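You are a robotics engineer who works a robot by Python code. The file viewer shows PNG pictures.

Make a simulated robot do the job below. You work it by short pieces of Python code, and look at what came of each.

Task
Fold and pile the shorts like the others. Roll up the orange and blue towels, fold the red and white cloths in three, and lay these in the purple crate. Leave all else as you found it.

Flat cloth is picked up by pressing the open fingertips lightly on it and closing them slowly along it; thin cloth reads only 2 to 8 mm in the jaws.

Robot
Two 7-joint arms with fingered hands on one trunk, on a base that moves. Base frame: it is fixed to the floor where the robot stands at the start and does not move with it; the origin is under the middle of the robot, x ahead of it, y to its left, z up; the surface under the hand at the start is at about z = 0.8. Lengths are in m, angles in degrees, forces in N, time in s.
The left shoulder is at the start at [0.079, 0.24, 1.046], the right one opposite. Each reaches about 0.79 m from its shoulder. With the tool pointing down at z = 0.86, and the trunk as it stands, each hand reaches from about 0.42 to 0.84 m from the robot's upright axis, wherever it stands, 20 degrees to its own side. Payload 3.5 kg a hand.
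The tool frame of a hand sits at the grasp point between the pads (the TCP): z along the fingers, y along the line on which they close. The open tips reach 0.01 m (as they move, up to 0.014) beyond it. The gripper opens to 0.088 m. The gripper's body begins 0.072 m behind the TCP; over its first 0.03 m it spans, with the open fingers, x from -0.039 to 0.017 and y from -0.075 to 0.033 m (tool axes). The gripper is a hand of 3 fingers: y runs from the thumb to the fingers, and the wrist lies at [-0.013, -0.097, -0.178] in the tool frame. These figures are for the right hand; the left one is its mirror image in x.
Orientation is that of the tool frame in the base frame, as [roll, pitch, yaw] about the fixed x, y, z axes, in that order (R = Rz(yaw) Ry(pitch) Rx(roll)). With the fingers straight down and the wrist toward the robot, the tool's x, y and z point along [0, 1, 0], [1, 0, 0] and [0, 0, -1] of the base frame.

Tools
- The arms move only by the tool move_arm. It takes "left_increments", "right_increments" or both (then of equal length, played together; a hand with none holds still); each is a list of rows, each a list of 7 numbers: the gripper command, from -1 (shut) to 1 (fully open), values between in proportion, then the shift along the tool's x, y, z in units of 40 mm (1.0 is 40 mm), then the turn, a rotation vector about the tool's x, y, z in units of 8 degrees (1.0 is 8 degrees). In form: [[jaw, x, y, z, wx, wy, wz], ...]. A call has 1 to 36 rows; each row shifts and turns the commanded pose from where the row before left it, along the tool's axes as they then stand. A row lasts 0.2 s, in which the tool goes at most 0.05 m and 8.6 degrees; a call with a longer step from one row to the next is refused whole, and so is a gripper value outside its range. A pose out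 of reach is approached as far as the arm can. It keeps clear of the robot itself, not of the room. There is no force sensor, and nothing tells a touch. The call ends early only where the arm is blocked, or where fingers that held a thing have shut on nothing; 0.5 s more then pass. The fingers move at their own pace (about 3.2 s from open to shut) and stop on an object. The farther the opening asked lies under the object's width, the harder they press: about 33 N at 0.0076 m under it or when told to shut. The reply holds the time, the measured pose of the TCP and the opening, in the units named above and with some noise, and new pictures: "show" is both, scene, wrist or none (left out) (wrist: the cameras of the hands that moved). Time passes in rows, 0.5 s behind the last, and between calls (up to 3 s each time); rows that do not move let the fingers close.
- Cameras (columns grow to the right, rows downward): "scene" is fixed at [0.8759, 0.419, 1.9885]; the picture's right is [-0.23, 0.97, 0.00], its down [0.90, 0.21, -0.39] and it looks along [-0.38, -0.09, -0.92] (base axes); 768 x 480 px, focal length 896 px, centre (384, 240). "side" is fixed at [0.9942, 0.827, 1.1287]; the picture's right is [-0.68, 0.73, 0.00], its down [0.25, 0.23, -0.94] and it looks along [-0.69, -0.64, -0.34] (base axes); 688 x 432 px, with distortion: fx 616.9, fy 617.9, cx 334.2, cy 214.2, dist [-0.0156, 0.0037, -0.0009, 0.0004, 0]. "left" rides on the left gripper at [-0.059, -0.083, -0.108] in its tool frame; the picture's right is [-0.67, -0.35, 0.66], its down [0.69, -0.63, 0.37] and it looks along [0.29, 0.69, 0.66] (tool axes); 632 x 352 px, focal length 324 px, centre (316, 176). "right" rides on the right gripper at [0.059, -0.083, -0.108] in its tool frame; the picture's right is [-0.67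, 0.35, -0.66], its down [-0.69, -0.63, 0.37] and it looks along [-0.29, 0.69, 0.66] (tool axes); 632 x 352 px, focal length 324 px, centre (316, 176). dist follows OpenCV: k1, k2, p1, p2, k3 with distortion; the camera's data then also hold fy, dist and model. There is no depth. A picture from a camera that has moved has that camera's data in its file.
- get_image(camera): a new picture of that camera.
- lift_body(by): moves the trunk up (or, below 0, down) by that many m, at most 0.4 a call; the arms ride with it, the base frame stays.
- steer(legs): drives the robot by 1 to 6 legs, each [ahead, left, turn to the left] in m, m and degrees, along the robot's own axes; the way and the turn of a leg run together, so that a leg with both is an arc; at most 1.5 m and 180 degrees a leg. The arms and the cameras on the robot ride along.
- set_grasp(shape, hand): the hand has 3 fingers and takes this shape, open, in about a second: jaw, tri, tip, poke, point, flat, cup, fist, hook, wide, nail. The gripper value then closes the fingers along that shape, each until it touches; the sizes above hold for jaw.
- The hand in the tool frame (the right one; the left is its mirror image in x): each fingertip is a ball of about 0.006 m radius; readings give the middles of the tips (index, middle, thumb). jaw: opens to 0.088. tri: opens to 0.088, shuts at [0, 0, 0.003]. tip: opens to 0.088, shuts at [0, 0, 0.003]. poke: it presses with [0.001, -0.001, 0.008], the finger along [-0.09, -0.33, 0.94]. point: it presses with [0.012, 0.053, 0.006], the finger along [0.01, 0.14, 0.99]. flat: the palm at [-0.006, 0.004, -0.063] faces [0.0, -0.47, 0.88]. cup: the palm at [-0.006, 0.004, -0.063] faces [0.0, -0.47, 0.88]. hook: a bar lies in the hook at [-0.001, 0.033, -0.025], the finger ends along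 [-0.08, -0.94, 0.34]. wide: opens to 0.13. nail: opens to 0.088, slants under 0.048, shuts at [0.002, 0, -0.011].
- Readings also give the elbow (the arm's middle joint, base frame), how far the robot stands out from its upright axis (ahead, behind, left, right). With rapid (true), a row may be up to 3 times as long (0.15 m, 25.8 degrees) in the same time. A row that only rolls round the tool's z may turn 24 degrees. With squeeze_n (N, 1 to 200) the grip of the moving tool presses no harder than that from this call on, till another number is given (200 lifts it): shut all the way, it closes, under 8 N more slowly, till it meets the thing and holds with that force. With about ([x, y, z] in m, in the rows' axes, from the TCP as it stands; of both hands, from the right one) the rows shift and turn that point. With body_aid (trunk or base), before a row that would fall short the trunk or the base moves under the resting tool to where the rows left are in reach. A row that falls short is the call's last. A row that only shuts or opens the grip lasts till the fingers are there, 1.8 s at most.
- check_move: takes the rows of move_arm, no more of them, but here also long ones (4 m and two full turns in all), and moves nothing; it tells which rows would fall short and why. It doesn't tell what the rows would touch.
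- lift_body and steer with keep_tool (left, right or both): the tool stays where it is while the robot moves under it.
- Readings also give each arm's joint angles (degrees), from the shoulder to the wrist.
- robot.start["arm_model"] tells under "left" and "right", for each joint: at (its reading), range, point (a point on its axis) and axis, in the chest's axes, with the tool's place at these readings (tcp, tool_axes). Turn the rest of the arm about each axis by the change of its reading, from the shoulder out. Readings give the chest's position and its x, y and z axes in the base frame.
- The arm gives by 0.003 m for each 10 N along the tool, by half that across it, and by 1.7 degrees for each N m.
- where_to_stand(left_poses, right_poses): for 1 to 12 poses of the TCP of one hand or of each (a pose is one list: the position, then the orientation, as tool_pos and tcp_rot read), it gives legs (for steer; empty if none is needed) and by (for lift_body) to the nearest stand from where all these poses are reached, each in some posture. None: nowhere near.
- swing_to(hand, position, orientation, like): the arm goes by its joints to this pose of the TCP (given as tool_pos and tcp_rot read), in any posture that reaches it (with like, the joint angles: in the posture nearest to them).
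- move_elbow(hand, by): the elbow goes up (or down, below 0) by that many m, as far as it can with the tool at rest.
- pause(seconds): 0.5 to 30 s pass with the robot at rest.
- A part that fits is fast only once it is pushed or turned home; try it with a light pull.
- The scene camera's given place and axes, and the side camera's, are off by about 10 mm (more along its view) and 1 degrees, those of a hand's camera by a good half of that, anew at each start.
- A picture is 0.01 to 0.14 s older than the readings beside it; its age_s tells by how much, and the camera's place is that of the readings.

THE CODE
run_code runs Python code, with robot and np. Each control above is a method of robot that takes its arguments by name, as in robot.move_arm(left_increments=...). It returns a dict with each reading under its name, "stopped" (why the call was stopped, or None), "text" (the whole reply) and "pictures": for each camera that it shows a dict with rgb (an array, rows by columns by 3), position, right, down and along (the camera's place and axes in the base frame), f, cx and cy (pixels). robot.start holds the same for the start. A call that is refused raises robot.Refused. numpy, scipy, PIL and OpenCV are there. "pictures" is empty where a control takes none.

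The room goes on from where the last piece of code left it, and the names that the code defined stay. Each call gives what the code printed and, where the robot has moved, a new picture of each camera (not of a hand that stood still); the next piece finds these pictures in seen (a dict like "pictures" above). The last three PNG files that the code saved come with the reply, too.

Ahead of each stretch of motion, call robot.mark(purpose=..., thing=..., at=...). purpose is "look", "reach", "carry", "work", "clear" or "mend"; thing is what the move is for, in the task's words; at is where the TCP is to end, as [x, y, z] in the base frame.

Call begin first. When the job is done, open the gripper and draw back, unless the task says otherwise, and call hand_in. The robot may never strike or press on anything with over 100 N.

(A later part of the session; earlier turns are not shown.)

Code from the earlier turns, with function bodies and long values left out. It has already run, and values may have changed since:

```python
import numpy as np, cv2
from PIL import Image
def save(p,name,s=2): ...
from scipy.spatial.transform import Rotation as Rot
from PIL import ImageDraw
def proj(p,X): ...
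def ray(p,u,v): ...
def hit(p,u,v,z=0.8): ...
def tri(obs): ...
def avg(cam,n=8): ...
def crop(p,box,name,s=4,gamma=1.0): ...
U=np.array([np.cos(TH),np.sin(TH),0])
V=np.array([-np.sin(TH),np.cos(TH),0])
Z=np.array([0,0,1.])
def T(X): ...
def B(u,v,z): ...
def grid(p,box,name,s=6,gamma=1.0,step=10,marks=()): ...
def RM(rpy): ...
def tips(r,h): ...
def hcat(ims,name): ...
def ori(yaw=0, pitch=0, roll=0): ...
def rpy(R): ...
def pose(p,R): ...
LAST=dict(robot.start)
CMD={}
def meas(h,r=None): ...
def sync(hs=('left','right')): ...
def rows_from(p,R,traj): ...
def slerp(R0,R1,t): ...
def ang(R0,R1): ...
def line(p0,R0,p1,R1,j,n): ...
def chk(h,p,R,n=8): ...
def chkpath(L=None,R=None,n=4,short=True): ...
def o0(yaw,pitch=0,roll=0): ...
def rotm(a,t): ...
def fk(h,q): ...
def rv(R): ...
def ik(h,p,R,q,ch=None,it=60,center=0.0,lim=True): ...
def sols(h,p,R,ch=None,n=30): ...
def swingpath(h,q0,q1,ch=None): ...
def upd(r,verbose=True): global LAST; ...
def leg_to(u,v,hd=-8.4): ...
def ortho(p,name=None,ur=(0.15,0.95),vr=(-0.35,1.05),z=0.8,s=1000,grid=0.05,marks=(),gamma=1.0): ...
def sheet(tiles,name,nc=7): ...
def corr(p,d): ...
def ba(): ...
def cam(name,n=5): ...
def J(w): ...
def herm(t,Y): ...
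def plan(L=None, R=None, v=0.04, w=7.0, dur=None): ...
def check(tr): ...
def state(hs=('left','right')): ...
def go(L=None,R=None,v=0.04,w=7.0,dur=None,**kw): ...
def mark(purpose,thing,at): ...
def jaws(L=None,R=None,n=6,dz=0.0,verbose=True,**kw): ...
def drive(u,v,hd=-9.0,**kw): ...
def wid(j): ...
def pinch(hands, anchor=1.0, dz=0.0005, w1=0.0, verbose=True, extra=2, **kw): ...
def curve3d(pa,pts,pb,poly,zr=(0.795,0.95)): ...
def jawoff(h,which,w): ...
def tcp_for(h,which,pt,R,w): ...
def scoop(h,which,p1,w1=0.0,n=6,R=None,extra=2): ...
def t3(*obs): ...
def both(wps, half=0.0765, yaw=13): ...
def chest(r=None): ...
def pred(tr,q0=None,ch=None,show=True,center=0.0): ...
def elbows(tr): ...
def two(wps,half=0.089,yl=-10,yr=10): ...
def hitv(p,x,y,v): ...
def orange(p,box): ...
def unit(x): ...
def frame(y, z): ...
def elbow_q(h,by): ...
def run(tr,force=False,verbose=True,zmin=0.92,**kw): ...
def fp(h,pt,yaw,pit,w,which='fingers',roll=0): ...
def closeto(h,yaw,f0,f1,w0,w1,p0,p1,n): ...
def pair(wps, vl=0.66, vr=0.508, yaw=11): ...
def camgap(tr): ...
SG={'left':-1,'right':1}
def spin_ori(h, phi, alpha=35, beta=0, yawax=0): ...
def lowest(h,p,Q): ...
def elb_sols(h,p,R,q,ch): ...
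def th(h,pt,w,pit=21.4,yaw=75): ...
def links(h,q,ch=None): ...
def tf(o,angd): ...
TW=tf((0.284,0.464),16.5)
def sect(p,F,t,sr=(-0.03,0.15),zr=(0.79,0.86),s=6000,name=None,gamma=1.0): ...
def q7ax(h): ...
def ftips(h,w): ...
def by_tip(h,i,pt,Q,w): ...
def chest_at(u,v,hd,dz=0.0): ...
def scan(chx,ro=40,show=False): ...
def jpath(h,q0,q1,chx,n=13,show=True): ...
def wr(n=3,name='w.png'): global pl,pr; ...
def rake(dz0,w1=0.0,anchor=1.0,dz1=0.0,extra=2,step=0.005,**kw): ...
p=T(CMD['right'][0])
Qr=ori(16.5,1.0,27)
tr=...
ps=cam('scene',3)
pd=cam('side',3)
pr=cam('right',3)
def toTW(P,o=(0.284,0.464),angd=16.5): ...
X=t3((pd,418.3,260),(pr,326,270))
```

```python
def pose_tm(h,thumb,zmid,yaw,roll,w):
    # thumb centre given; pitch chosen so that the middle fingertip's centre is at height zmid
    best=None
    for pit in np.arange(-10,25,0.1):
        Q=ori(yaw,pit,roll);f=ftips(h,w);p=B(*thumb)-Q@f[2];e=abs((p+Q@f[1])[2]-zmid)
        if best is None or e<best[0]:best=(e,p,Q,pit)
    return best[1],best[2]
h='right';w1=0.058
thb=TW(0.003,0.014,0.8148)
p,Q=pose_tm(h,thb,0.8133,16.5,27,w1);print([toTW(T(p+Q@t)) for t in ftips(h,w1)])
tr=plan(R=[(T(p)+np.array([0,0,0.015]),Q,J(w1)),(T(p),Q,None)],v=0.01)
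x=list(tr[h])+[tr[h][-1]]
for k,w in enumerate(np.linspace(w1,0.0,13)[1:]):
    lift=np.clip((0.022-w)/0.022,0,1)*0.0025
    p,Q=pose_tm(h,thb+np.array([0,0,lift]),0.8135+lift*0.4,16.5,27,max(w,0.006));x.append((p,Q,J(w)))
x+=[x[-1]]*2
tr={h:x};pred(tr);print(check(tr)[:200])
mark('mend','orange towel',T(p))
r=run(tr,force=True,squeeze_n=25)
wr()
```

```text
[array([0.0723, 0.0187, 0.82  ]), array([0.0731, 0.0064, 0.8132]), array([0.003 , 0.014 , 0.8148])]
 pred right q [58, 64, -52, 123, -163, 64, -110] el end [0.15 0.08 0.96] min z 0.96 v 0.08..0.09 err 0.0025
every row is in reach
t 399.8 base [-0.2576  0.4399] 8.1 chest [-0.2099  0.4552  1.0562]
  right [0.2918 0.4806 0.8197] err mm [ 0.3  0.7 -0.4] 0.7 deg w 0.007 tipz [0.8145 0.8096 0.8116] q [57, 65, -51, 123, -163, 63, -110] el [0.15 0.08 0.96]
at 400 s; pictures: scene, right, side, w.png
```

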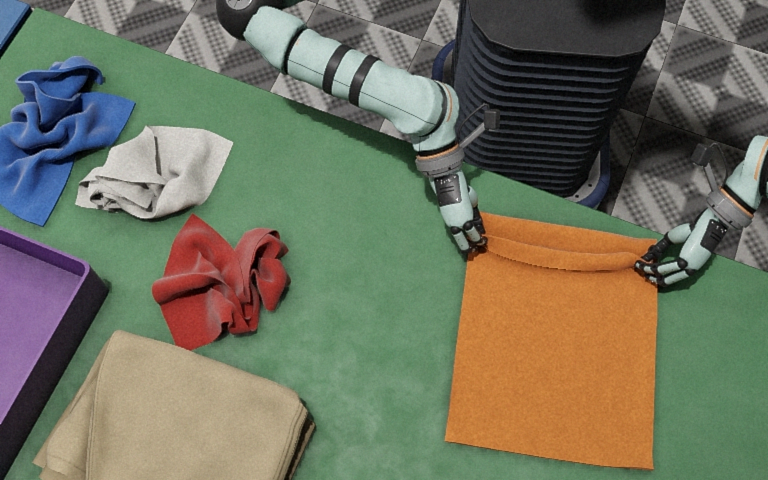

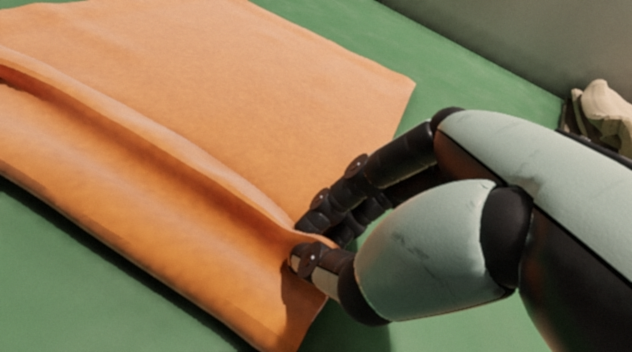

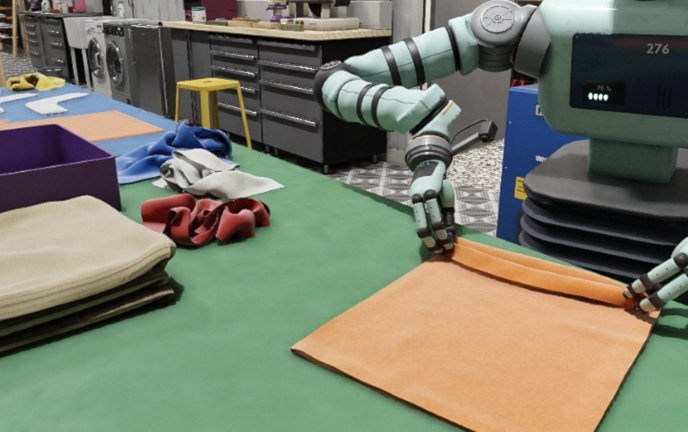

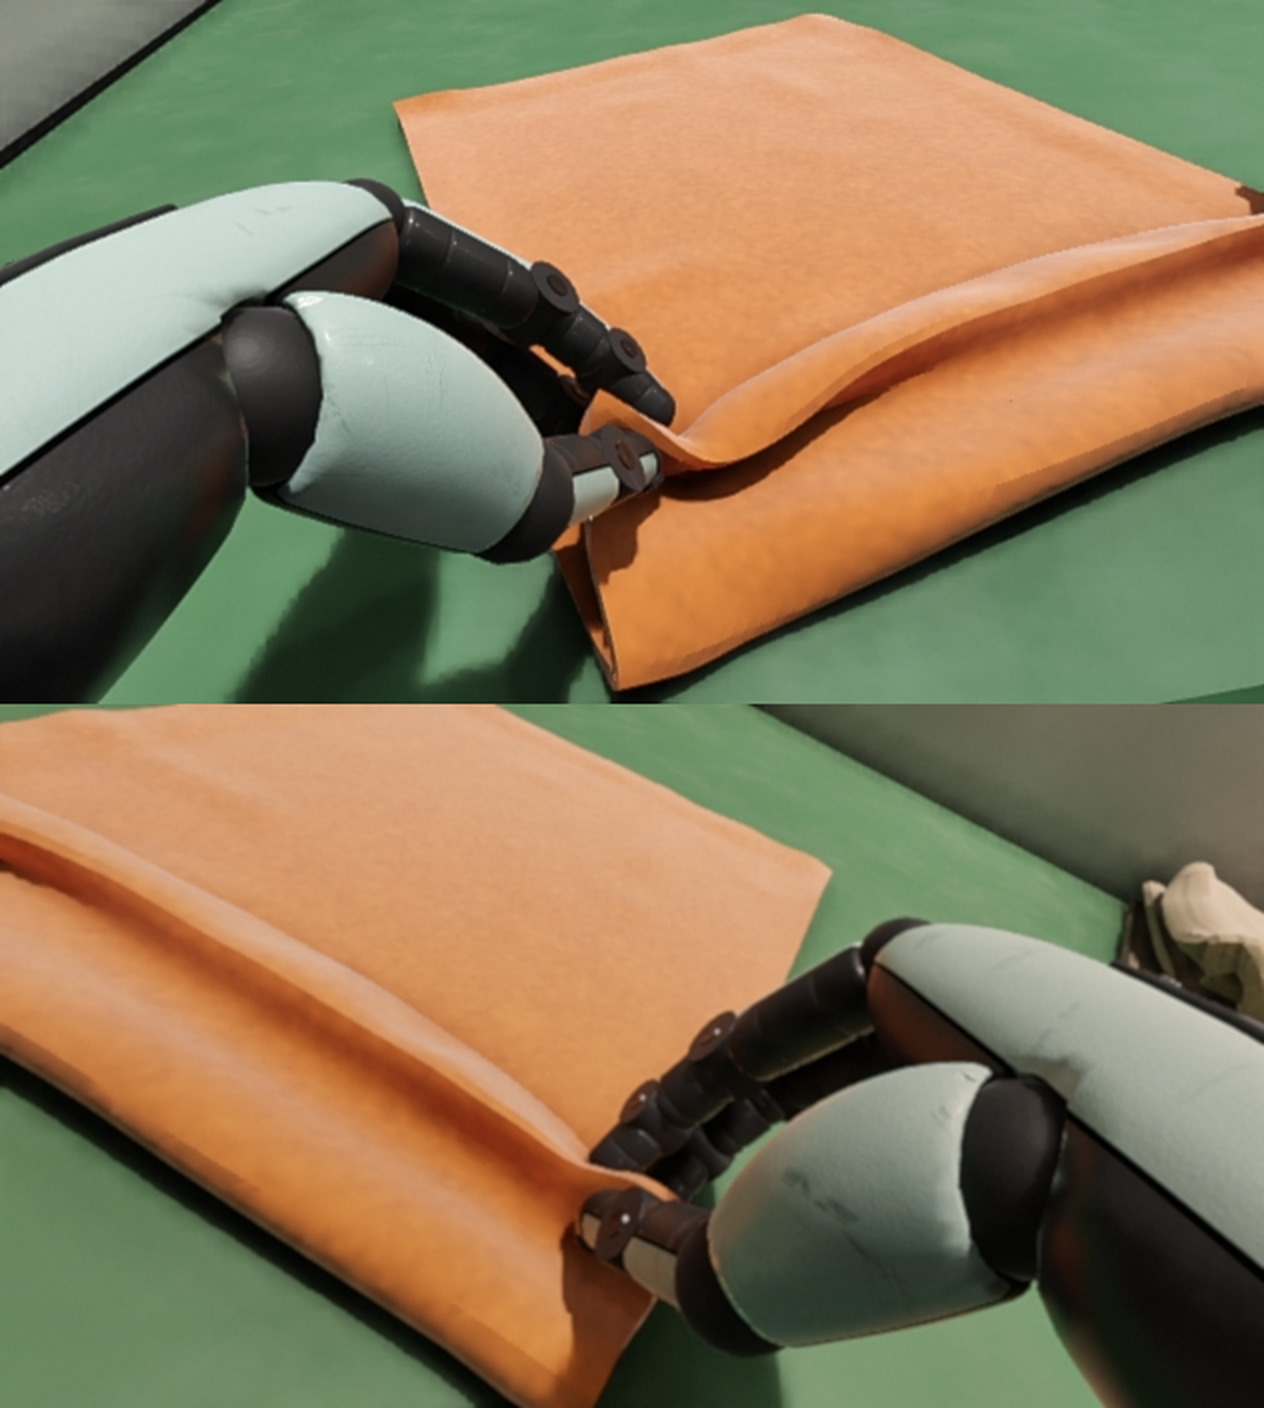

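```python
def wind_ori(h,th,gam=20,alpha=15,psi=10,axd=15):
    # tool axis b=(0,sin gam,cos gam) points inward (psi forward, alpha down); th=0: tool y toward the towel's far end; + winds away from me
    s=SG[h];a=np.radians(axd);d=np.cos(a)*U+np.sin(a)*V;n=-np.sin(a)*U+np.cos(a)*V
    al,ps_=np.radians(alpha),np.radians(psi)
    A=np.cos(al)*(np.cos(ps_)*n*s+np.sin(ps_)*d)-np.sin(al)*Z
    e=unit(d-(d@A)*A);g=np.radians(gam)
    y=np.sin(g)*A+np.cos(g)*e;z=np.cos(g)*A-np.sin(g)*e
    R=np.stack([np.cross(y,z),y,z],1)
    return Rot.from_rotvec(A*s*np.radians(th)).as_matrix()@R
def WF(c,axd,half):
    a=np.radians(axd);n=np.array([-np.sin(a),np.cos(a),0]);c=np.array(c,float);return {'left':c+n*half,'right':c-n*half}
def simspin(gam,alpha,psi,c=(0.30,0.60,0.93),th1=600,hands=('left','right')):
    ch=chest();res=[]
    for h in hands:
        q=np.array(LAST[h+'_joint angles'],float);p0,Q0=CMD[h];p1=B(*WF(c,15,0.117)[h]);Q1=wind_ori(h,20,gam,alpha,psi)
        for t in np.linspace(0,1,12)[1:]: q,e,el,m=ik(h,p0+(p1-p0)*t,slerp(Q0,Q1,t),q,ch,it=20,lim=False)
        zs=[];lo=[];log=[]
        for th_ in np.arange(20,th1,8):
            Q=wind_ori(h,th_,gam,alpha,psi);q,e,el,m=ik(h,p1,Q,q,ch,it=20,lim=False)
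            if m<1 or e>0.003:break
            zs.append(el[2]);lo.append(lowest(h,p1,Q)[0]);log.append(q.round().astype(int))
        res.append('%s th %d elz %.2f-%.2f low %.3f q0 %s q1 %s'%(h[0],th_,min(zs),max(zs),min(lo),log[0].tolist(),log[-1].tolist()))
    return res
for gam,al,psi in ((28.6,20,10),(28.6,10,10),(20,15,10),(15,15,10),(10,10,10),(0,10,10),(0,0,0),(0,10,25),(10,10,25),(20,10,30)):
    print(gam,al,psi);[print('   ',s) for s in simspin(gam,al,psi)]
```

```text
28.6 20 10
    l th 380 elz 0.95-1.08 low 0.880 q0 [59, 57, -34, 90, -77, 57, -146] q1 [93, 71, -91, 91, -10, 37, 170]
    r th 372 elz 0.95-1.07 low 0.880 q0 [55, 60, -31, 95, -79, 54, -141] q1 [87, 74, -83, 95, -15, 33, 169]
28.6 10 10
    l th 404 elz 0.92-1.10 low 0.863 q0 [53, 53, -30, 88, -68, 55, -153] q1 [99, 69, -106, 90, 16, 44, 169]
    r th 404 elz 0.92-1.10 low 0.863 q0 [49, 55, -27, 93, -69, 51, -149] q1 [97, 73, -104, 95, 18, 39, 169]
20 15 10
    l th 380 elz 0.94-1.08 low 0.866 q0 [53, 58, -31, 98, -83, 46, -133] q1 [89, 74, -88, 98, 5, 23, 163]
    r th 380 elz 0.94-1.07 low 0.866 q0 [49, 60, -28, 102, -87, 43, -127] q1 [85, 77, -83, 103, 3, 18, 167]
15 15 10
    l th 380 elz 0.94-1.07 low 0.858 q0 [52, 60, -31, 102, -92, 42, -121] q1 [86, 76, -84, 103, 5, 14, 167]
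    r th 372 elz 0.92-1.05 low 0.858 q0 [48, 62, -28, 106, -97, 40, -114] q1 [75, 77, -71, 107, -2, 10, 166]
10 10 10
    l th 396 elz 0.91-1.09 low 0.836 q0 [48, 58, -29, 106, -99, 36, -111] q1 [93, 77, -94, 107, 27, 8, 168]
    r th 396 elz 0.89-1.09 low 0.836 q0 [44, 60, -26, 110, -106, 34, -102] q1 [88, 80, -88, 111, 28, 2, 169]
0 10 10
    l th 364 elz 0.83-0.98 low 0.807 q0 [44, 55, -24, 113, -131, 42, -87] q1 [53, 68, -48, 111, -10, -8, 166]
    r th 356 elz 0.82-0.97 low 0.807 q0 [41, 57, -22, 117, -137, 43, -81] q1 [44, 65, -39, 113, -23, -8, 168]
0 0 0
    l th 180 elz 0.91-1.01 low 0.853 q0 [45, 56, -27, 104, -89, 33, -118] q1 [89, 36, -75, 27, -82, 161, -93]
    r th 412 elz 0.91-1.16 low 0.774 q0 [42, 58, -26, 108, -96, 29, -109] q1 [117, 75, -124, 107, 48, 20, 164]
0 10 25
Traceback (most recent call last):
  File "code166", line 25, in <module>
    print(gam,al,psi);[print('   ',s) for s in simspin(gam,al,psi)]
                                               ~~~~~~~^^^^^^^^^^^^
  File "code166", line 22, in simspin
    res.append('%s th %d elz %.2f-%.2f low %.3f q0 %s q1 %s'%(h[0],th_,min(zs),max(zs),min(lo),log[0].tolist(),log[-1].tolist()))
                                                                       ~~~^^^^
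ValueError: min() iterable argument is empty
at 400 s; pictures: none, as the robot has not moved
```

```python
def wwps(seq,gam=26,axd=14):
    # seq: (centre,half,theta,alpha,psi[,jaw])
    out={'L':[],'R':[]}
    for s in seq:
        P=WF(s[0],axd,s[1])
        for h,k in (('left','L'),('right','R')): out[k].append((P[h],wind_ori(h,s[2],gam,s[3],s[4],axd),s[5] if len(s)>5 else None))
    return out
def lows(tr): return {h:round(min(lowest(h,p,Q)[0] for p,Q,j in x),4) for h,x in tr.items()}
seq=[((0.282,0.597,0.865),0.1165,12,36,22),((0.300,0.602,0.895),0.117,50,22,12),((0.305,0.603,0.90),0.117,100,18,10),((0.31,0.604,0.90),0.117,150,18,10)]
tr=plan(**wwps(seq),v=0.02,w=7.5)
print(len(tr['left']),lows(tr),camgap(tr).min());pred(tr)
mark('work','orange towel',WF(seq[-1][0],14,0.117)['right'])
r=run(tr)
```

```text
28 {'left': np.float64(0.81), 'right': np.float64(0.8102)} 0.26715482644420846
 pred left q [64, 56, -41, 83, -70, 76, -33] el end [-0.08  0.94  0.96] min z 0.95 v 0.94..0.97 err 0.0003
 pred right q [56, 57, -33, 91, -76, 72, -23] el end [0.15 0.1  0.94] min z 0.94 v 0.06..0.10 err 0.0003
t 405.8 base [-0.2576  0.4399] 8.1 chest [-0.2088  0.4554  1.0556]
  left [0.2826 0.717  0.8987] err mm [ 0.9 -0.6 -1.3] 0.3 deg w 0.0045 tipz [0.8813 0.8941 0.8937] q [63, 56, -39, 85, -72, 76, -31] el [-0.08  0.94  0.96]
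  right [0.3387 0.4917 0.8992] err mm [ 0.4  1.2 -0.8] 0.2 deg w 0.0051 tipz [0.8852 0.8947 0.8967] q [57, 58, -34, 92, -74, 70, -23] el [0.15 0.1  0.95]
at 406 s; pictures: scene, right, left, side
```

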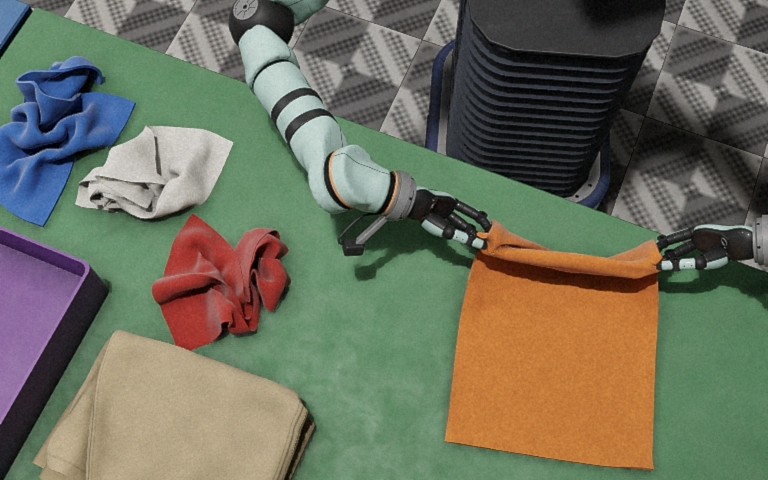

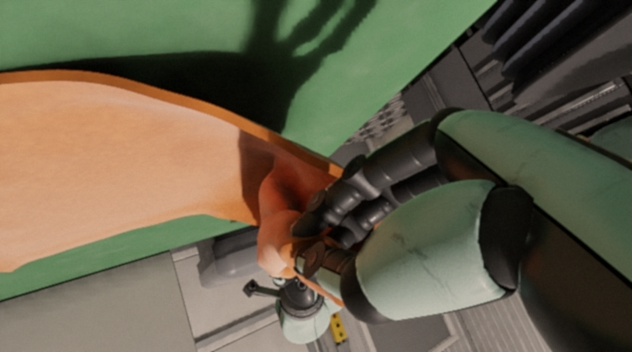

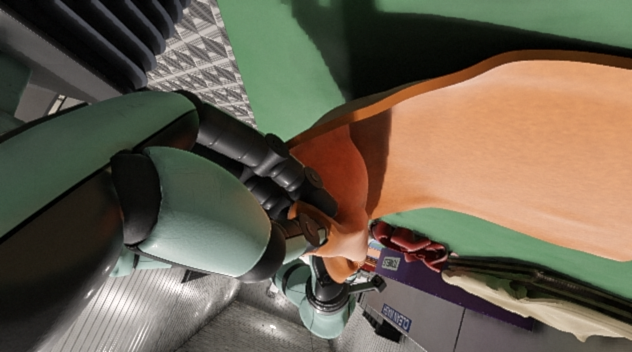

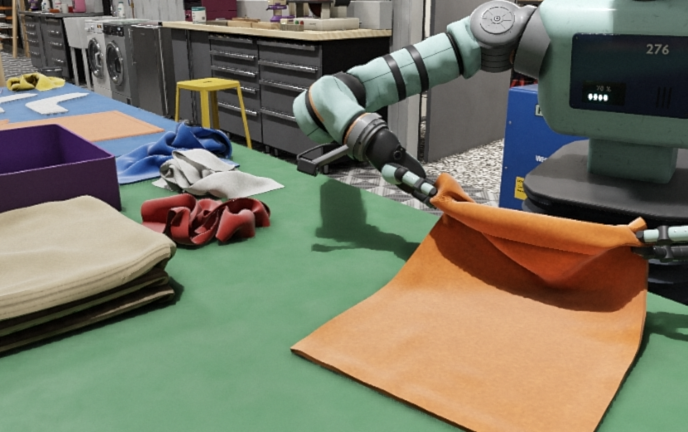

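```python
ps=cam('scene',4);pd=cam('side',4)
grid(ps,(450,200,700,320),'a.png',s=5,gamma=0.8,step=20)
grid(pd,(400,150,688,330),'b.png',s=4.5,gamma=0.8,step=20)
wr()
```

```text
at 406 s; pictures: a.png, b.png, w.png
```

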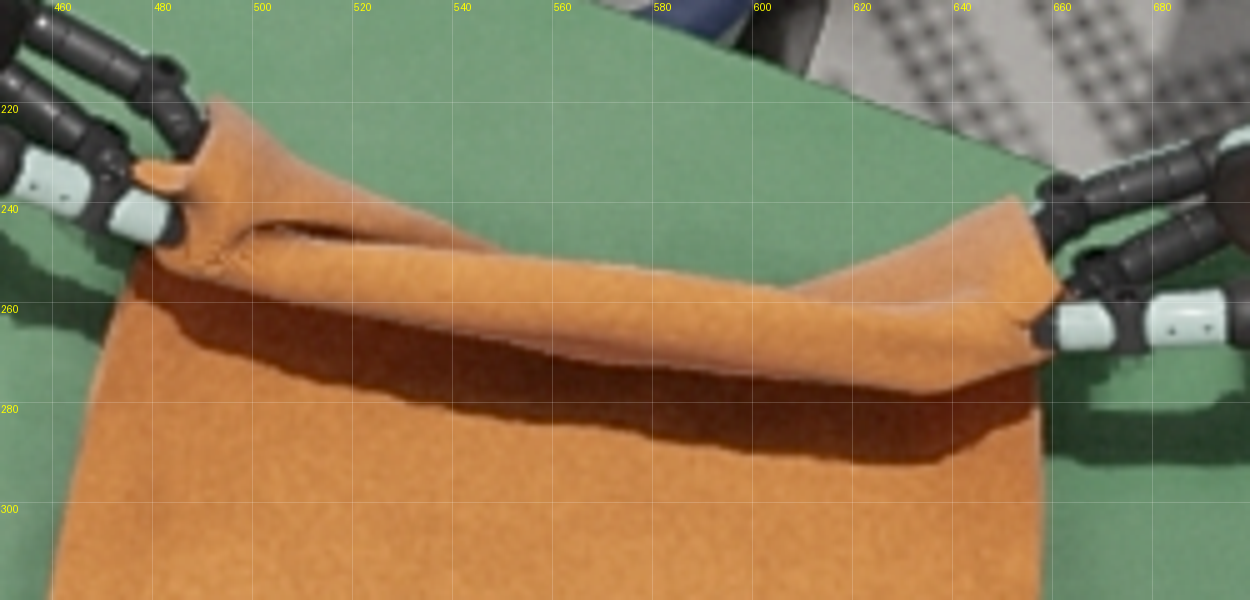

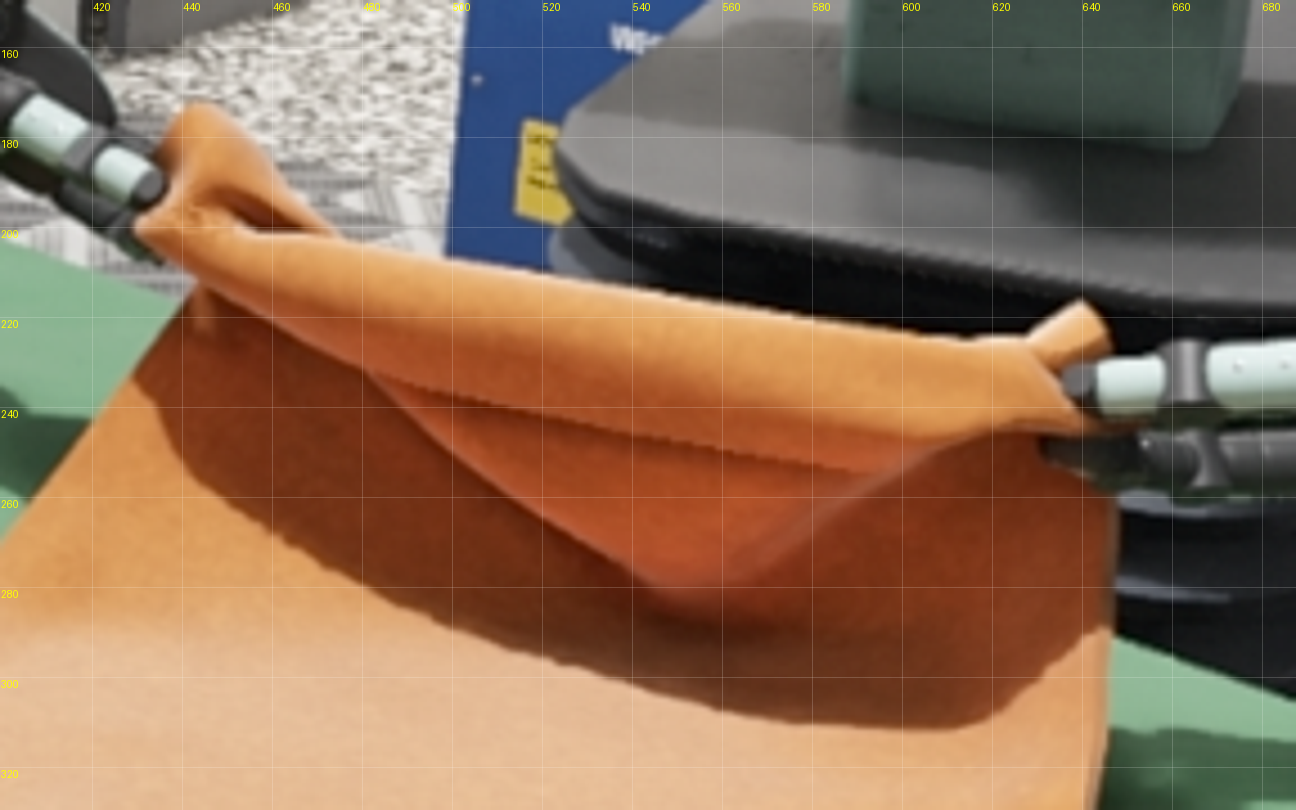

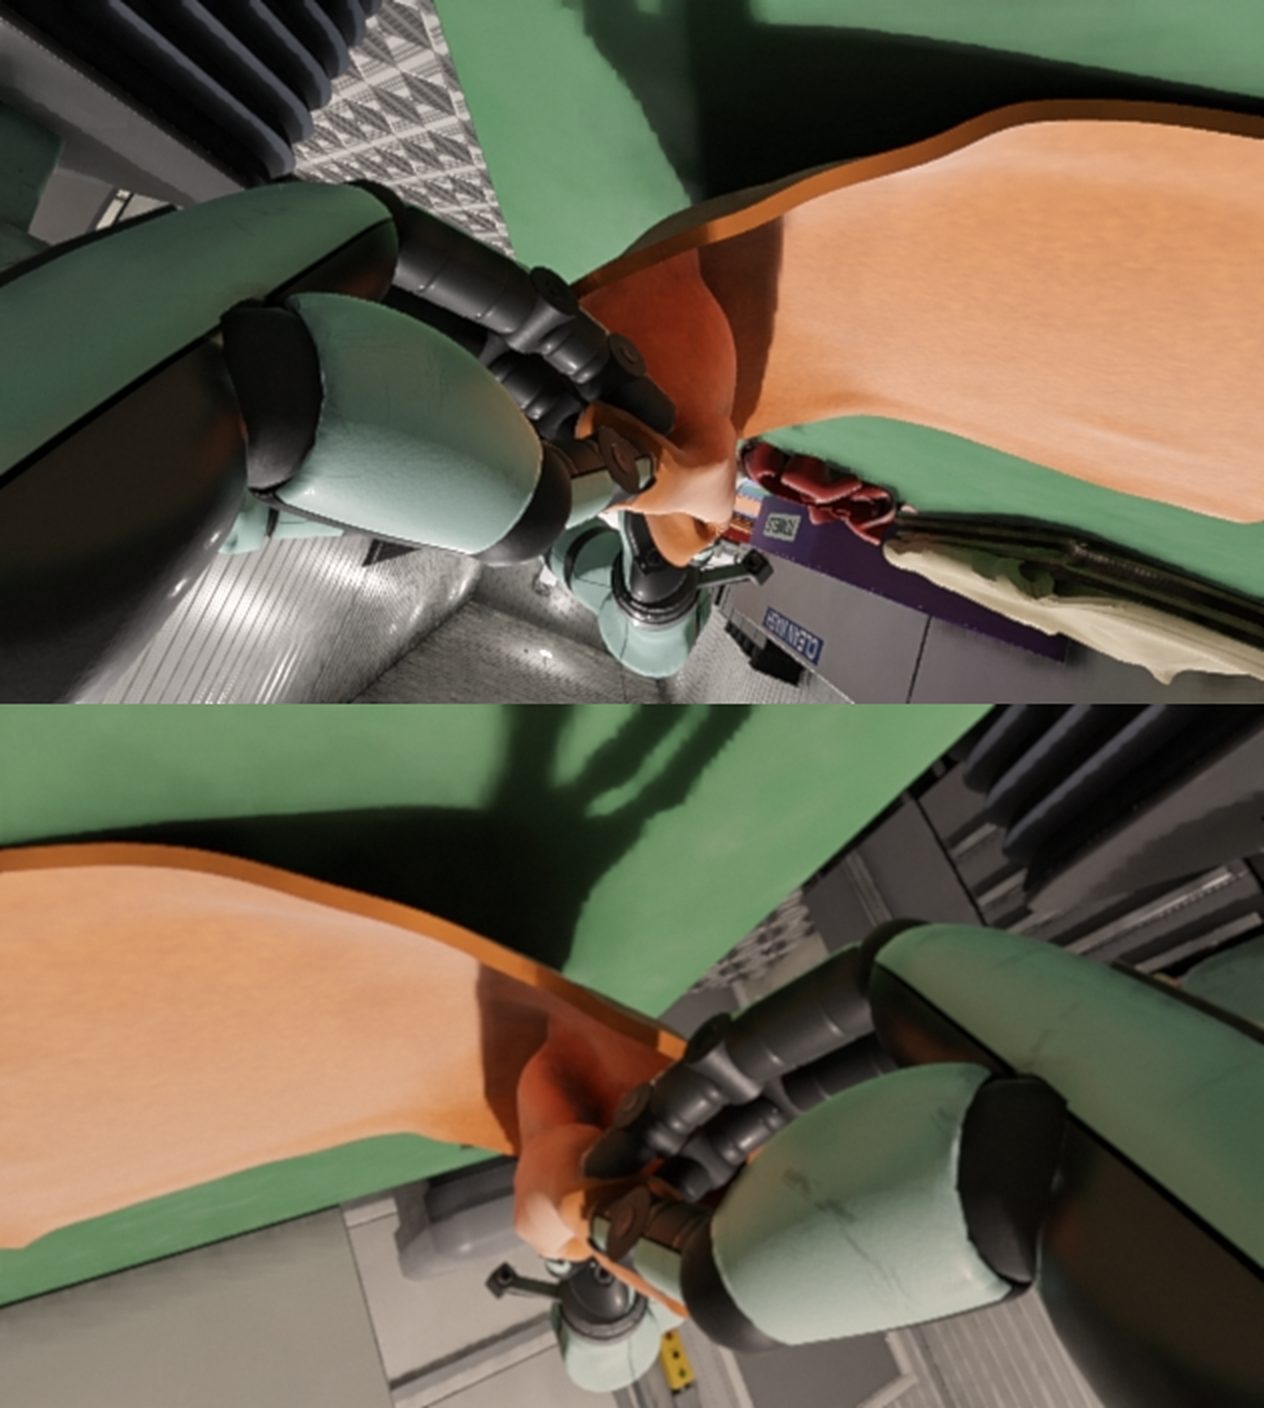

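```python
import time
class Rod:
    def __init__(s,L=0.42,l=0.006,c=0.019,t=0.005,mu=0.9,mut=0.25):
        s.N=int(round(L/l))+1;s.l=l;s.c=c;s.t=t;s.mu=mu;s.mut=mut
        s.x=np.c_[np.arange(s.N)*l,np.full(s.N,t/2)];s.v=np.zeros((s.N,2));s.dt=5e-4;s.k=0;s.damp=12.0
    def copy(s):
        import copy;return copy.deepcopy(s)
    def nb(s):
        m=(s.x[1:]+s.x[:-1])/2;D=np.linalg.norm(s.x[:,None]-m[None],axis=2);i,j=np.nonzero(D<s.t+s.l*0.5+0.004);k=(j-i>=2)|(i-j>=3);s.I,s.Jn=i[k],j[k]
    def step(s,pins=None,disc=None):
        dt=s.dt;x0=s.x;l=s.l;e=x0[1:]-x0[:-1];n2=(e*e).sum(1)
        a=np.arctan2(e[:-1,0]*e[1:,1]-e[:-1,1]*e[1:,0],(e[:-1]*e[1:]).sum(1));M=9.81*s.c**3*a/l/l
        pe=np.c_[-e[:,1],e[:,0]]/n2[:,None];g=np.zeros(len(e));g[1:]+=M;g[:-1]-=M;f=g[:,None]*pe
        A=np.zeros_like(x0);A[1:]-=f;A[:-1]+=f;A[:,1]-=9.81
        s.v=(s.v+dt*A)*(1-s.damp*dt);x=x0+dt*s.v
        if s.k%20==0:s.nb()
        s.k+=1
        for it in range(2):
            if pins:
                for i,p in pins.items():x[i]=p
            for o in (0,1):
                b=x[o+1::2];a_=x[o::2][:len(b)];d=b-a_;n=np.sqrt((d*d).sum(1))[:,None];cr=0.5*(n-l)/n*d;a_+=cr;b-=cr
        if len(s.I):
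            i,j=s.I,s.Jn;e=x[j+1]-x[j];w=np.clip(((x[i]-x[j])*e).sum(1)/(e*e).sum(1),0,1)[:,None];d=x[i]-x[j]-w*e;n=np.sqrt((d*d).sum(1))+1e-9;k=n<s.t
            if k.any():
                i,j,w,d,n=i[k],j[k],w[k],d[k],n[k];nn=d/n[:,None];pen=(s.t-n)*0.25;dx=x-x0;rel=dx[i]-(1-w)*dx[j]-w*dx[j+1];tt=np.c_[-nn[:,1],nn[:,0]]
                ft=np.clip(-(rel*tt).sum(1)*0.3,-s.mu*pen,s.mu*pen);cr=(nn*pen[:,None]+tt*ft[:,None])*0.6
                for q in (0,1): x[:,q]+=np.bincount(np.r_[i,j,j+1],np.r_[cr[:,q],-(1-w[:,0])*cr[:,q],-w[:,0]*cr[:,q]],s.N)
        if disc:
            for c0,c1,rad,mu in disc:
                d=x-c1;n=np.sqrt((d*d).sum(1));k=n<rad+s.t/2
                if k.any():
                    nn=d[k]/n[k,None];pen=rad+s.t/2-n[k];tt=np.c_[-nn[:,1],nn[:,0]];rel=(x-x0)[k]-(c1-c0);x[k]+=nn*pen[:,None]+tt*np.clip(-(rel*tt).sum(1),-mu*pen,mu*pen)[:,None]
        pen=s.t/2-x[:,1];k=pen>0;x[k,1]+=pen[k];x[k,0]-=np.clip((x-x0)[k,0],-s.mut*pen[k],s.mut*pen[k])
        if pins:
            for i,p in pins.items():x[i]=p
        s.v=(x-x0)/dt;s.x=x
    def move(s,i,path,speed=0.12,ang=None):
        p=s.x[i].copy()
        for q in path:
            q=np.array(q,float);n=max(int(np.linalg.norm(q-p)/speed/s.dt),1)
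            for k in range(1,n+1):s.step({i:p+(q-p)*k/n})
            p=q
    def rest(s,T_=0.5,pins=None):
        for k in range(int(T_/s.dt)):s.step(pins)
    def turn(s):
        e=np.diff(s.x,axis=0);a=np.unwrap(np.arctan2(e[:,1],e[:,0]));return np.degrees(a[-1]-a[0])
def draw(snaps,name='sim.png',sc=2600,wx=0.16,hz=0.085,cols=4):
    W,H=int(wx*sc),int(hz*sc);rows=(len(snaps)+cols-1)//cols;I=Image.new('RGB',(W*cols,H*rows),'white');D=ImageDraw.Draw(I)
    for k,(x,lab,*pin) in enumerate(snaps):
        ox,oy=(k%cols)*W,(k//cols+1)*H-8;x0=x[:,0].min()-0.015;xx=x[x[:,0]<x0+wx-0.005]
        P=[(ox+(a-x0)*sc,oy-b*sc) for a,b in xx];D.line([(ox,oy),(ox+W-10,oy)],fill='green');D.line(P,fill=(230,120,20),width=9,joint='curve');D.line(P,fill='black',width=1);D.text((ox+4,oy-H+12),lab+' x0=%.3f end=%.3f'%(x0+0.015,x[-1,0]),fill='black')
        for i in pin: a,b=x[i];D.ellipse([ox+(a-x0)*sc-5,oy-b*sc-5,ox+(a-x0)*sc+5,oy-b*sc+5],fill='blue')
    I.save(name)
t0=time.time();sn=[]
for c_ in (0.016,0.019,0.022):
    R_=Rod(c=c_);R_.move(0,[(0.02,0.05),(0.09,0.08),(0.16,0.05),(0.185,0.009)],0.25);R_.rest(0.6);sn.append((R_.x.copy(),'c %.3f h %.4f'%(c_,R_.x[:,1].max()+0.0025)))
draw(sn);print(time.time()-t0)
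```

```text
1.7266027927398682
at 406 s; pictures: sim.png
```

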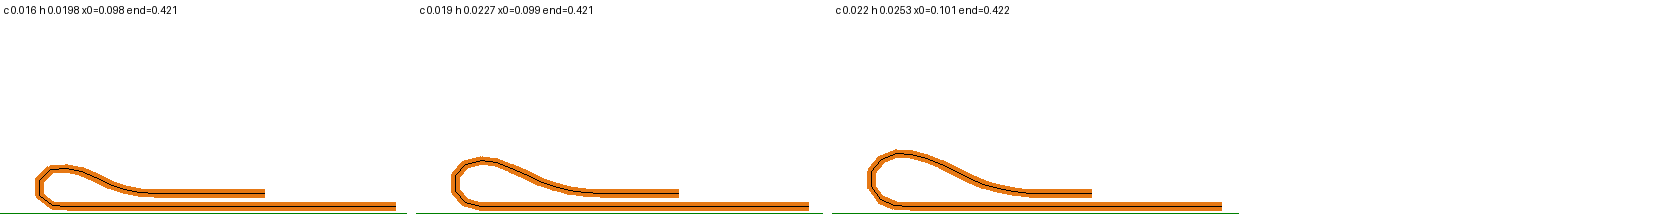

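```python
class Rod2(Rod):
    def step(s,pins=None,disc=None):
        if getattr(s,'a0',None) is not None:
            e=np.diff(s.x,axis=0);M=-9.81*s.c**3*s.a0/s.l/s.l;pe=np.c_[-e[:,1],e[:,0]]/(e*e).sum(1)[:,None];g=np.zeros(len(e));g[1:]+=M;g[:-1]-=M;f=g[:,None]*pe
            s.v[1:]-=f*s.dt;s.v[:-1]+=f*s.dt
        Rod.step(s,pins,disc)
PIN=4
def start(c=0.02,hem=130,mut=0.25,mu=0.9):
    R_=Rod2(c=c,mut=mut,mu=mu);R_.a0=np.zeros(R_.N-2);R_.a0[PIN-2:PIN+1]=np.radians(hem/3)
    R_.move(PIN,[(0.04,0.05),(0.12,0.10)],0.25);R_.rest(0.3,{PIN:R_.x[PIN].copy()});return R_
S0=start()
def cyc(R0,grow,th0,th1,x0,zb=0.009,n=None):
    th=np.radians(np.arange(th0,th1+1,15));R=R0+grow*th/(2*np.pi);s=np.r_[0,np.cumsum(np.diff(th)*R[1:])]
    x=x0+s-R0*np.sin(th);z=zb+(R-R0)*np.clip((th-np.pi)/np.pi,0,1)+R0*(1-np.cos(th));return np.c_[x,z]
sn=[(S0.x.copy(),'start',PIN)];t0=time.time()
for R0 in (0.011,0.014,0.018):
    R_=S0.copy();P=cyc(R0,0.004,180,900,0.024+np.pi*R0+0.01,zb=0.008)
    R_.move(PIN,P[:1],0.15)
    for k in range(6):
        R_.move(PIN,P[1+k*8:9+k*8],0.08);sn.append((R_.x.copy(),'R %.3f th %d turn %d'%(R0,300+120*k,R_.turn()),PIN))
    R_.a0=None;R_.rest(1.0);sn.append((R_.x.copy(),'released turn %d'%R_.turn()))
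    sn.append((S0.x.copy(),''))
draw(sn[1:],sc=2200,hz=0.075);print(time.time()-t0)
```

```text
7.357785940170288
at 406 s; pictures: sim.png
```

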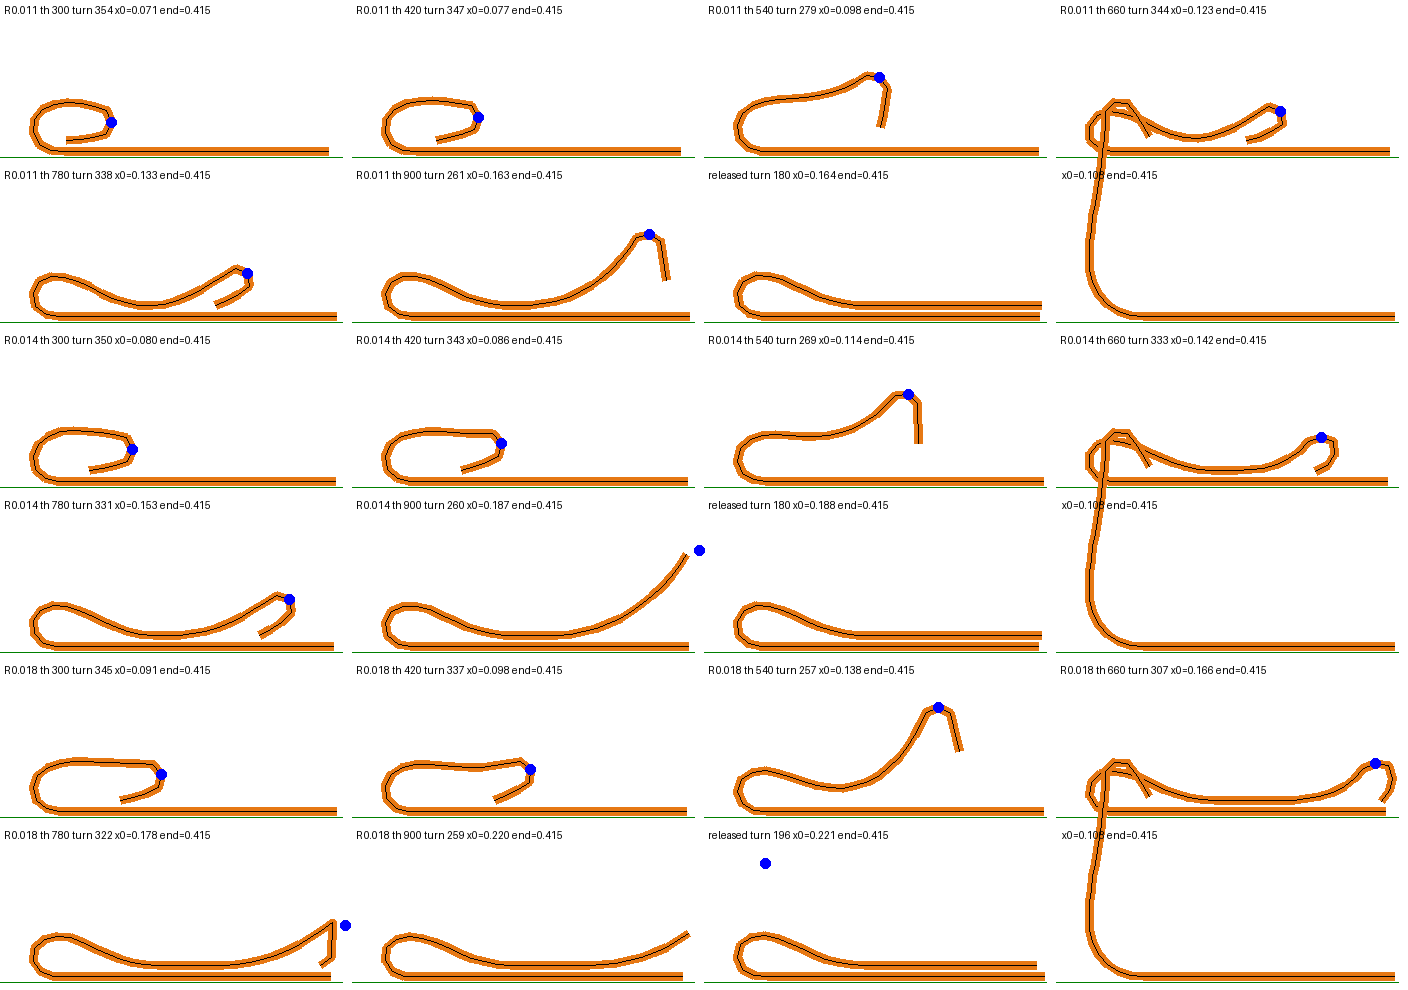

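```python
sn=[];t0=time.time()
for xf in (0.10,0.12,0.14,0.17):
    R_=S0.copy();R_.move(PIN,[(xf-0.01,0.035),(xf+0.005,0.012)],0.12);sn.append((R_.x.copy(),'held xf %.2f turn %d'%(xf,R_.turn()),PIN))
    R_.a0=None;R_.rest(1.0);sn.append((R_.x.copy(),'released turn %d'%R_.turn()))
def flap(F,c=0.02,**kw):
    R_=Rod2(c=c,**kw);R_.move(0,[(0.02,0.05),(F,0.07),(2*F-0.01,0.04),(2*F+0.012,0.009)],0.25);R_.rest(0.6);return R_
F0=flap(0.07)
def rear(R_): return int(R_.x[:,0].argmin())
for path in ([(0.015,0.025),(0.05,0.035),(0.085,0.03),(0.10,0.014)],[(0.02,0.035),(0.06,0.05),(0.10,0.04),(0.125,0.014)],[(0.03,0.012),(0.06,0.022),(0.085,0.02),(0.095,0.008)]):
    R_=F0.copy();i=rear(R_);p=R_.x[i].copy()
    for k,q in enumerate(path):
        R_.move(i,[(p[0]+q[0],q[1]+(0.012 if k<3 else 0.004))],0.1)
        if k:sn.append((R_.x.copy(),'turn %d'%R_.turn(),i))
    R_.rest(1.0);sn.append((R_.x.copy(),'released turn %d'%R_.turn()))
draw(sn,sc=2200,hz=0.075);print(time.time()-t0)
```

```text
5.37747597694397
at 406 s; pictures: sim.png
```

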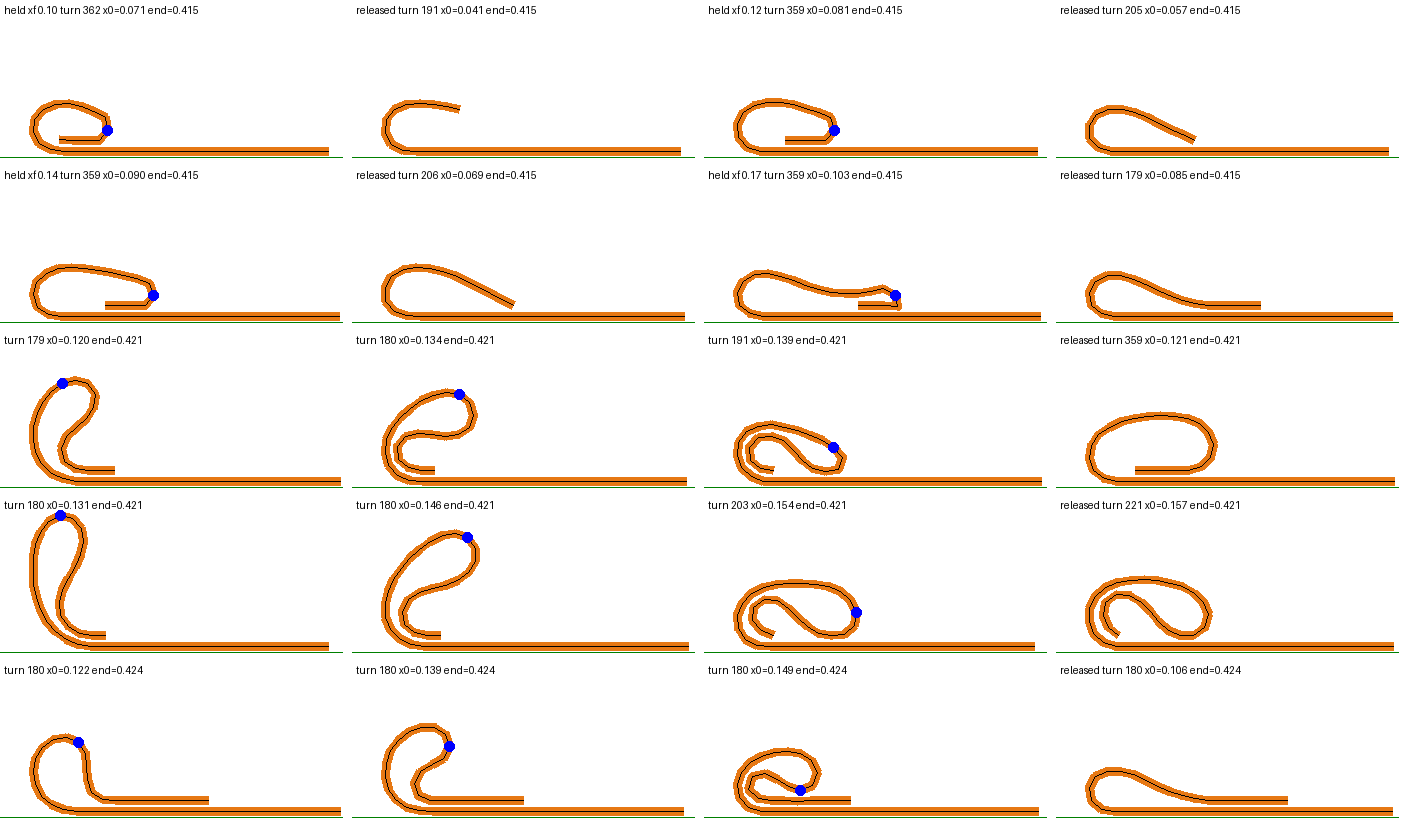

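```python
ortho(ps,'a.png',(0.17,0.66),(0.42,0.84),0.805,2000,grid=0.02)
fr=T(hit(ps,446,441,0.805));fl=T(hit(ps,653,468,0.805));print(fr,fl,np.degrees(np.arctan2(fr[0]-fl[0],fl[1]-fr[1])),np.linalg.norm(fr-fl))
for h in ('left','right'):print(toTW(T(CMD[h][0]),(fr[:2]+fl[:2])/2,13.5))
for gam,al in ((26,40),(15,40),(15,48),(8,45),(0,45)):
    print(gam,al,[int(-1000*(lowest('right',np.zeros(3),wind_ori('right',t,gam,al,10))[0])) for t in range(0,390,30)])
```

```text
[0.5779 0.537  0.805 ] [0.5113 0.7973 0.805 ] 14.351734280986609 0.2686850386605104
[-0.2439  0.1103  0.9   ]
[-0.2418 -0.1236  0.9   ]
26 40 [16, 25, 33, 34, 33, 25, 18, 11, 10, 11, 11, 13, 16]
15 40 [15, 22, 26, 26, 25, 22, 14, 10, 11, 12, 11, 12, 15]
15 48 [14, 19, 23, 21, 22, 19, 13, 11, 10, 11, 11, 12, 14]
8 45 [14, 18, 21, 20, 20, 18, 12, 10, 11, 12, 12, 11, 14]
0 45 [13, 15, 18, 17, 17, 15, 12, 10, 21, 15, 14, 11, 13]
at 406 s; pictures: a.png
```

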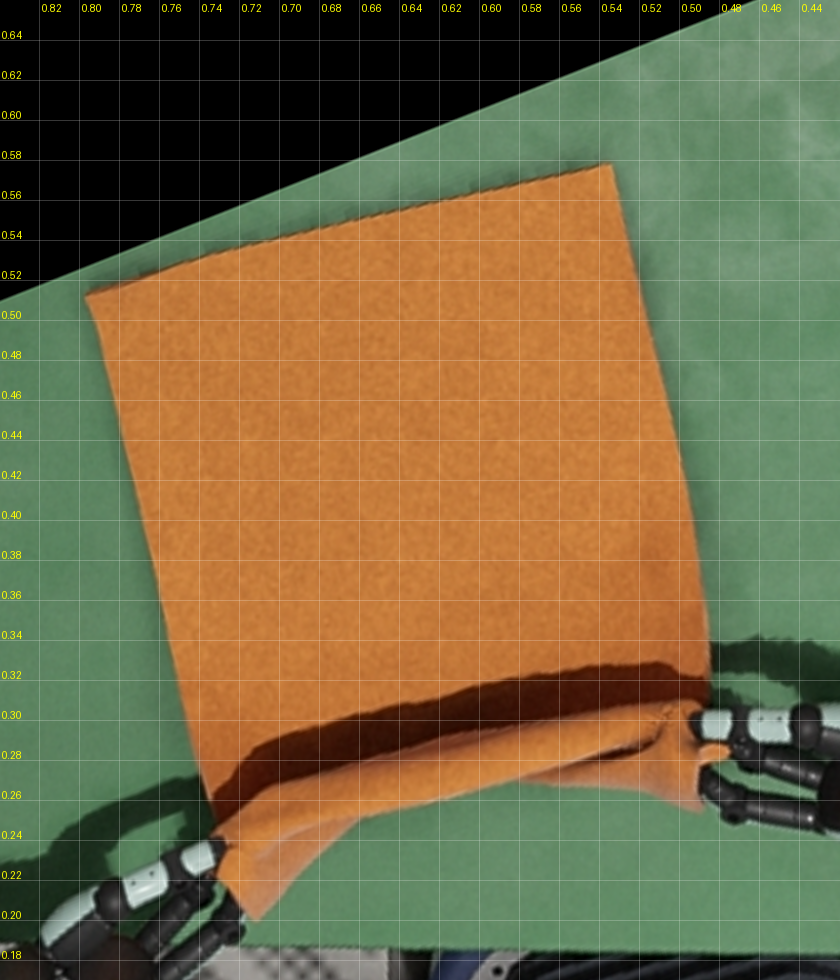

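```python
FC=(fr+fl)/2;AX=14.3
def at_s(s,z,dt=0.0):
    return tf(FC,AX)(s,dt,z)
def seqtr(seq,gam,w=7.5,v=0.02,axd=None,dur=None): return plan(**wwps(seq,gam,axd or AX),v=v,w=w,dur=dur)
seq1=[(at_s(-0.275,0.875,-0.003),0.117,110,30,10),(at_s(-0.305,0.845),0.117,70,40,10),(at_s(-0.312,0.834),0.117,60,42,10)]
seq2=[(at_s(-0.312+0.05*k/8,0.834),0.117,60+40*k,42-k,10) for k in range(1,9)]
for gam in (15,20,26):
    tr=seqtr(seq1+seq2,gam);print(gam,len(tr['left']),lows(tr));pred(tr)
    for h in tr:
        q=np.array(LAST[h+'_joint angles'],float);L=[]
        for p,Q,j in tr[h]:
            q,e,el,m=ik(h,p,Q,q,chest(),it=20);L.append(np.r_[q,m,el[2]*100])
        print(np.array(L)[::8].round().astype(int))
```

```text
15 60 {'left': np.float64(0.808), 'right': np.float64(0.808)}
 pred left q [105, 69, -114, 102, 7, 5, 172] el end [-0.06  0.95  1.11] min z 0.92 v 0.93..0.97 err 0.0003
 pred right q [104, 71, -113, 108, 13, -4, 172] el end [0.18 0.11 1.11] min z 0.90 v 0.06..0.12 err 0.0024
[[  63   56  -40   84  -72   77  -33   60   96]
 [  72   64  -52   98  -95   78  -56   46  101]
 [  70   68  -58  111 -114   69  -64   33  101]
 [  72   61  -55   96  -97   87  -33   48  100]
 [  67   55  -48   83  -80   91    5   61   97]
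 [  57   53  -39   82  -65   74   59   62   93]
 [  53   58  -42   92  -59   41  128   44   93]
 [  96   71 -103  102   -9    6  172    0  109]]
[[  57   58  -35   92  -74   71  -24   52   95]
 [  68   66  -49  103  -99   75  -47   41  100]
 [  69   69  -57  116 -120   69  -55   28  101]
 [  68   62  -51  102 -100   85  -24   42   99]
 [  62   56  -42   90  -83   86   14   54   95]
 [  51   53  -33   89  -71   68   68   55   91]
 [  47   58  -36   99  -71   36  141   31   92]
 [  97   73 -105  108   -2   -3  172    0  109]]
20 59 {'left': np.float64(0.8045), 'right': np.float64(0.8045)}
 pred left q [104, 67, -114, 97, 2, 15, 172] el end [-0.05  0.94  1.11] min z 0.93 v 0.94..0.97 err 0.0055
 pred right q [105, 70, -115, 104, 9, 6, 172] el end [0.19 0.12 1.11] min z 0.91 v 0.07..0.12 err 0.0371
[[  63   56  -40   84  -72   77  -33   60   96]
 [  67   64  -49   99  -94   73  -59   45   99]
 [  66   67  -54  109 -108   67  -67   35  100]
 [  67   61  -51   98  -95   82  -28   46   99]
 [  64   56  -44   88  -81   84   16   56   96]
 [  57   54  -38   86  -70   69   72   58   93]
 [  55   59  -43   92  -68   44  141   31   94]
 [ 100   68 -109   97   -5   15  172    0  110]]
[[  57   58  -35   92  -75   71  -24   52   95]
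 [  64   66  -46  105  -97   70  -50   39   99]
 [  64   68  -53  114 -114   67  -57   30  100]
 [  64   62  -47  104  -99   80  -19   40   98]
 [  58   56  -39   94  -85   80   25   50   94]
 [  51   53  -32   93  -77   65   81   51   91]
 [  48   57  -35   98  -82   43  155   17   92]
 [ 101   71 -110  104    2    6  172    0  110]]
26 59 {'left': np.float64(0.8), 'right': np.float64(0.8)}
 pred left q [103, 66, -113, 91, -4, 26, 172] el end [-0.05  0.94  1.1 ] min z 0.94 v 0.94..0.97 err 0.0178
 pred right q [44, 6, 19, 98, -164, 121, 172] el end [0.07 0.28 0.8 ] min z 0.80 v 0.06..0.28 err 0.0716
[[  63   56  -40   84  -72   77  -33   60   96]
 [  62   63  -45   99  -90   69  -63   45   98]
 [  62   66  -50  107 -102   65  -72   37   98]
 [  62   62  -47  101  -94   75  -25   43   97]
 [  61   58  -42   94  -84   76   25   50   95]
 [  58   55  -39   89  -77   67   80   55   94]
 [  58   56  -41   89  -77   54  144   28   94]
 [  99   67 -107   91  -11   26  172    0  109]]
[[  57   58  -34   92  -74   71  -24   52   95]
 [  58   66  -42  105  -94   66  -54   39   97]
 [  59   68  -48  112 -108   63  -62   32   98]
 [  58   63  -43  107  -99   73  -15   37   96]
 [  55   57  -36  100  -90   74   34   44   94]
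 [  52   54  -31   96  -86   65   90   48   92]
 [  50   54  -31   96  -91   55  155   17   91]
 [  44    7   18   97 -164  119  172    0   80]]
at 406 s; pictures: none, as the robot has not moved
```

```python
tr=seqtr(seq1,15)
mark('work','orange towel',WF(seq1[-1][0],AX,0.117)['right'])
r=run(tr)
def look(n=3):
    global ps,pd
    ps=cam('scene',n);pd=cam('side',n)
    grid(ps,(430,180,720,340),'a.png',s=4.5,gamma=0.8,step=20)
    grid(pd,(380,170,688,360),'b.png',s=4.2,gamma=0.8,step=20)
look()
```

```text
t 409.5 base [-0.2576  0.4399] 8.1 chest [-0.2094  0.4554  1.0556]
  left [0.2141 0.703  0.8332] err mm [ 0.7 -0.4 -0.8] 0.2 deg w 0.0042 tipz [0.8207 0.814  0.825 ] q [69, 69, -58, 114, -118, 62, -71] el [-0.11  0.97  1.01]
  right [0.2719 0.4772 0.833 ] err mm [ 0.7  0.5 -1. ] 0.6 deg w 0.0022 tipz [0.8234 0.8145 0.828 ] q [68, 70, -57, 119, -124, 64, -62] el [0.16 0.07 1.01]
at 409 s; pictures: scene, right, left, side, a.png, b.png
```

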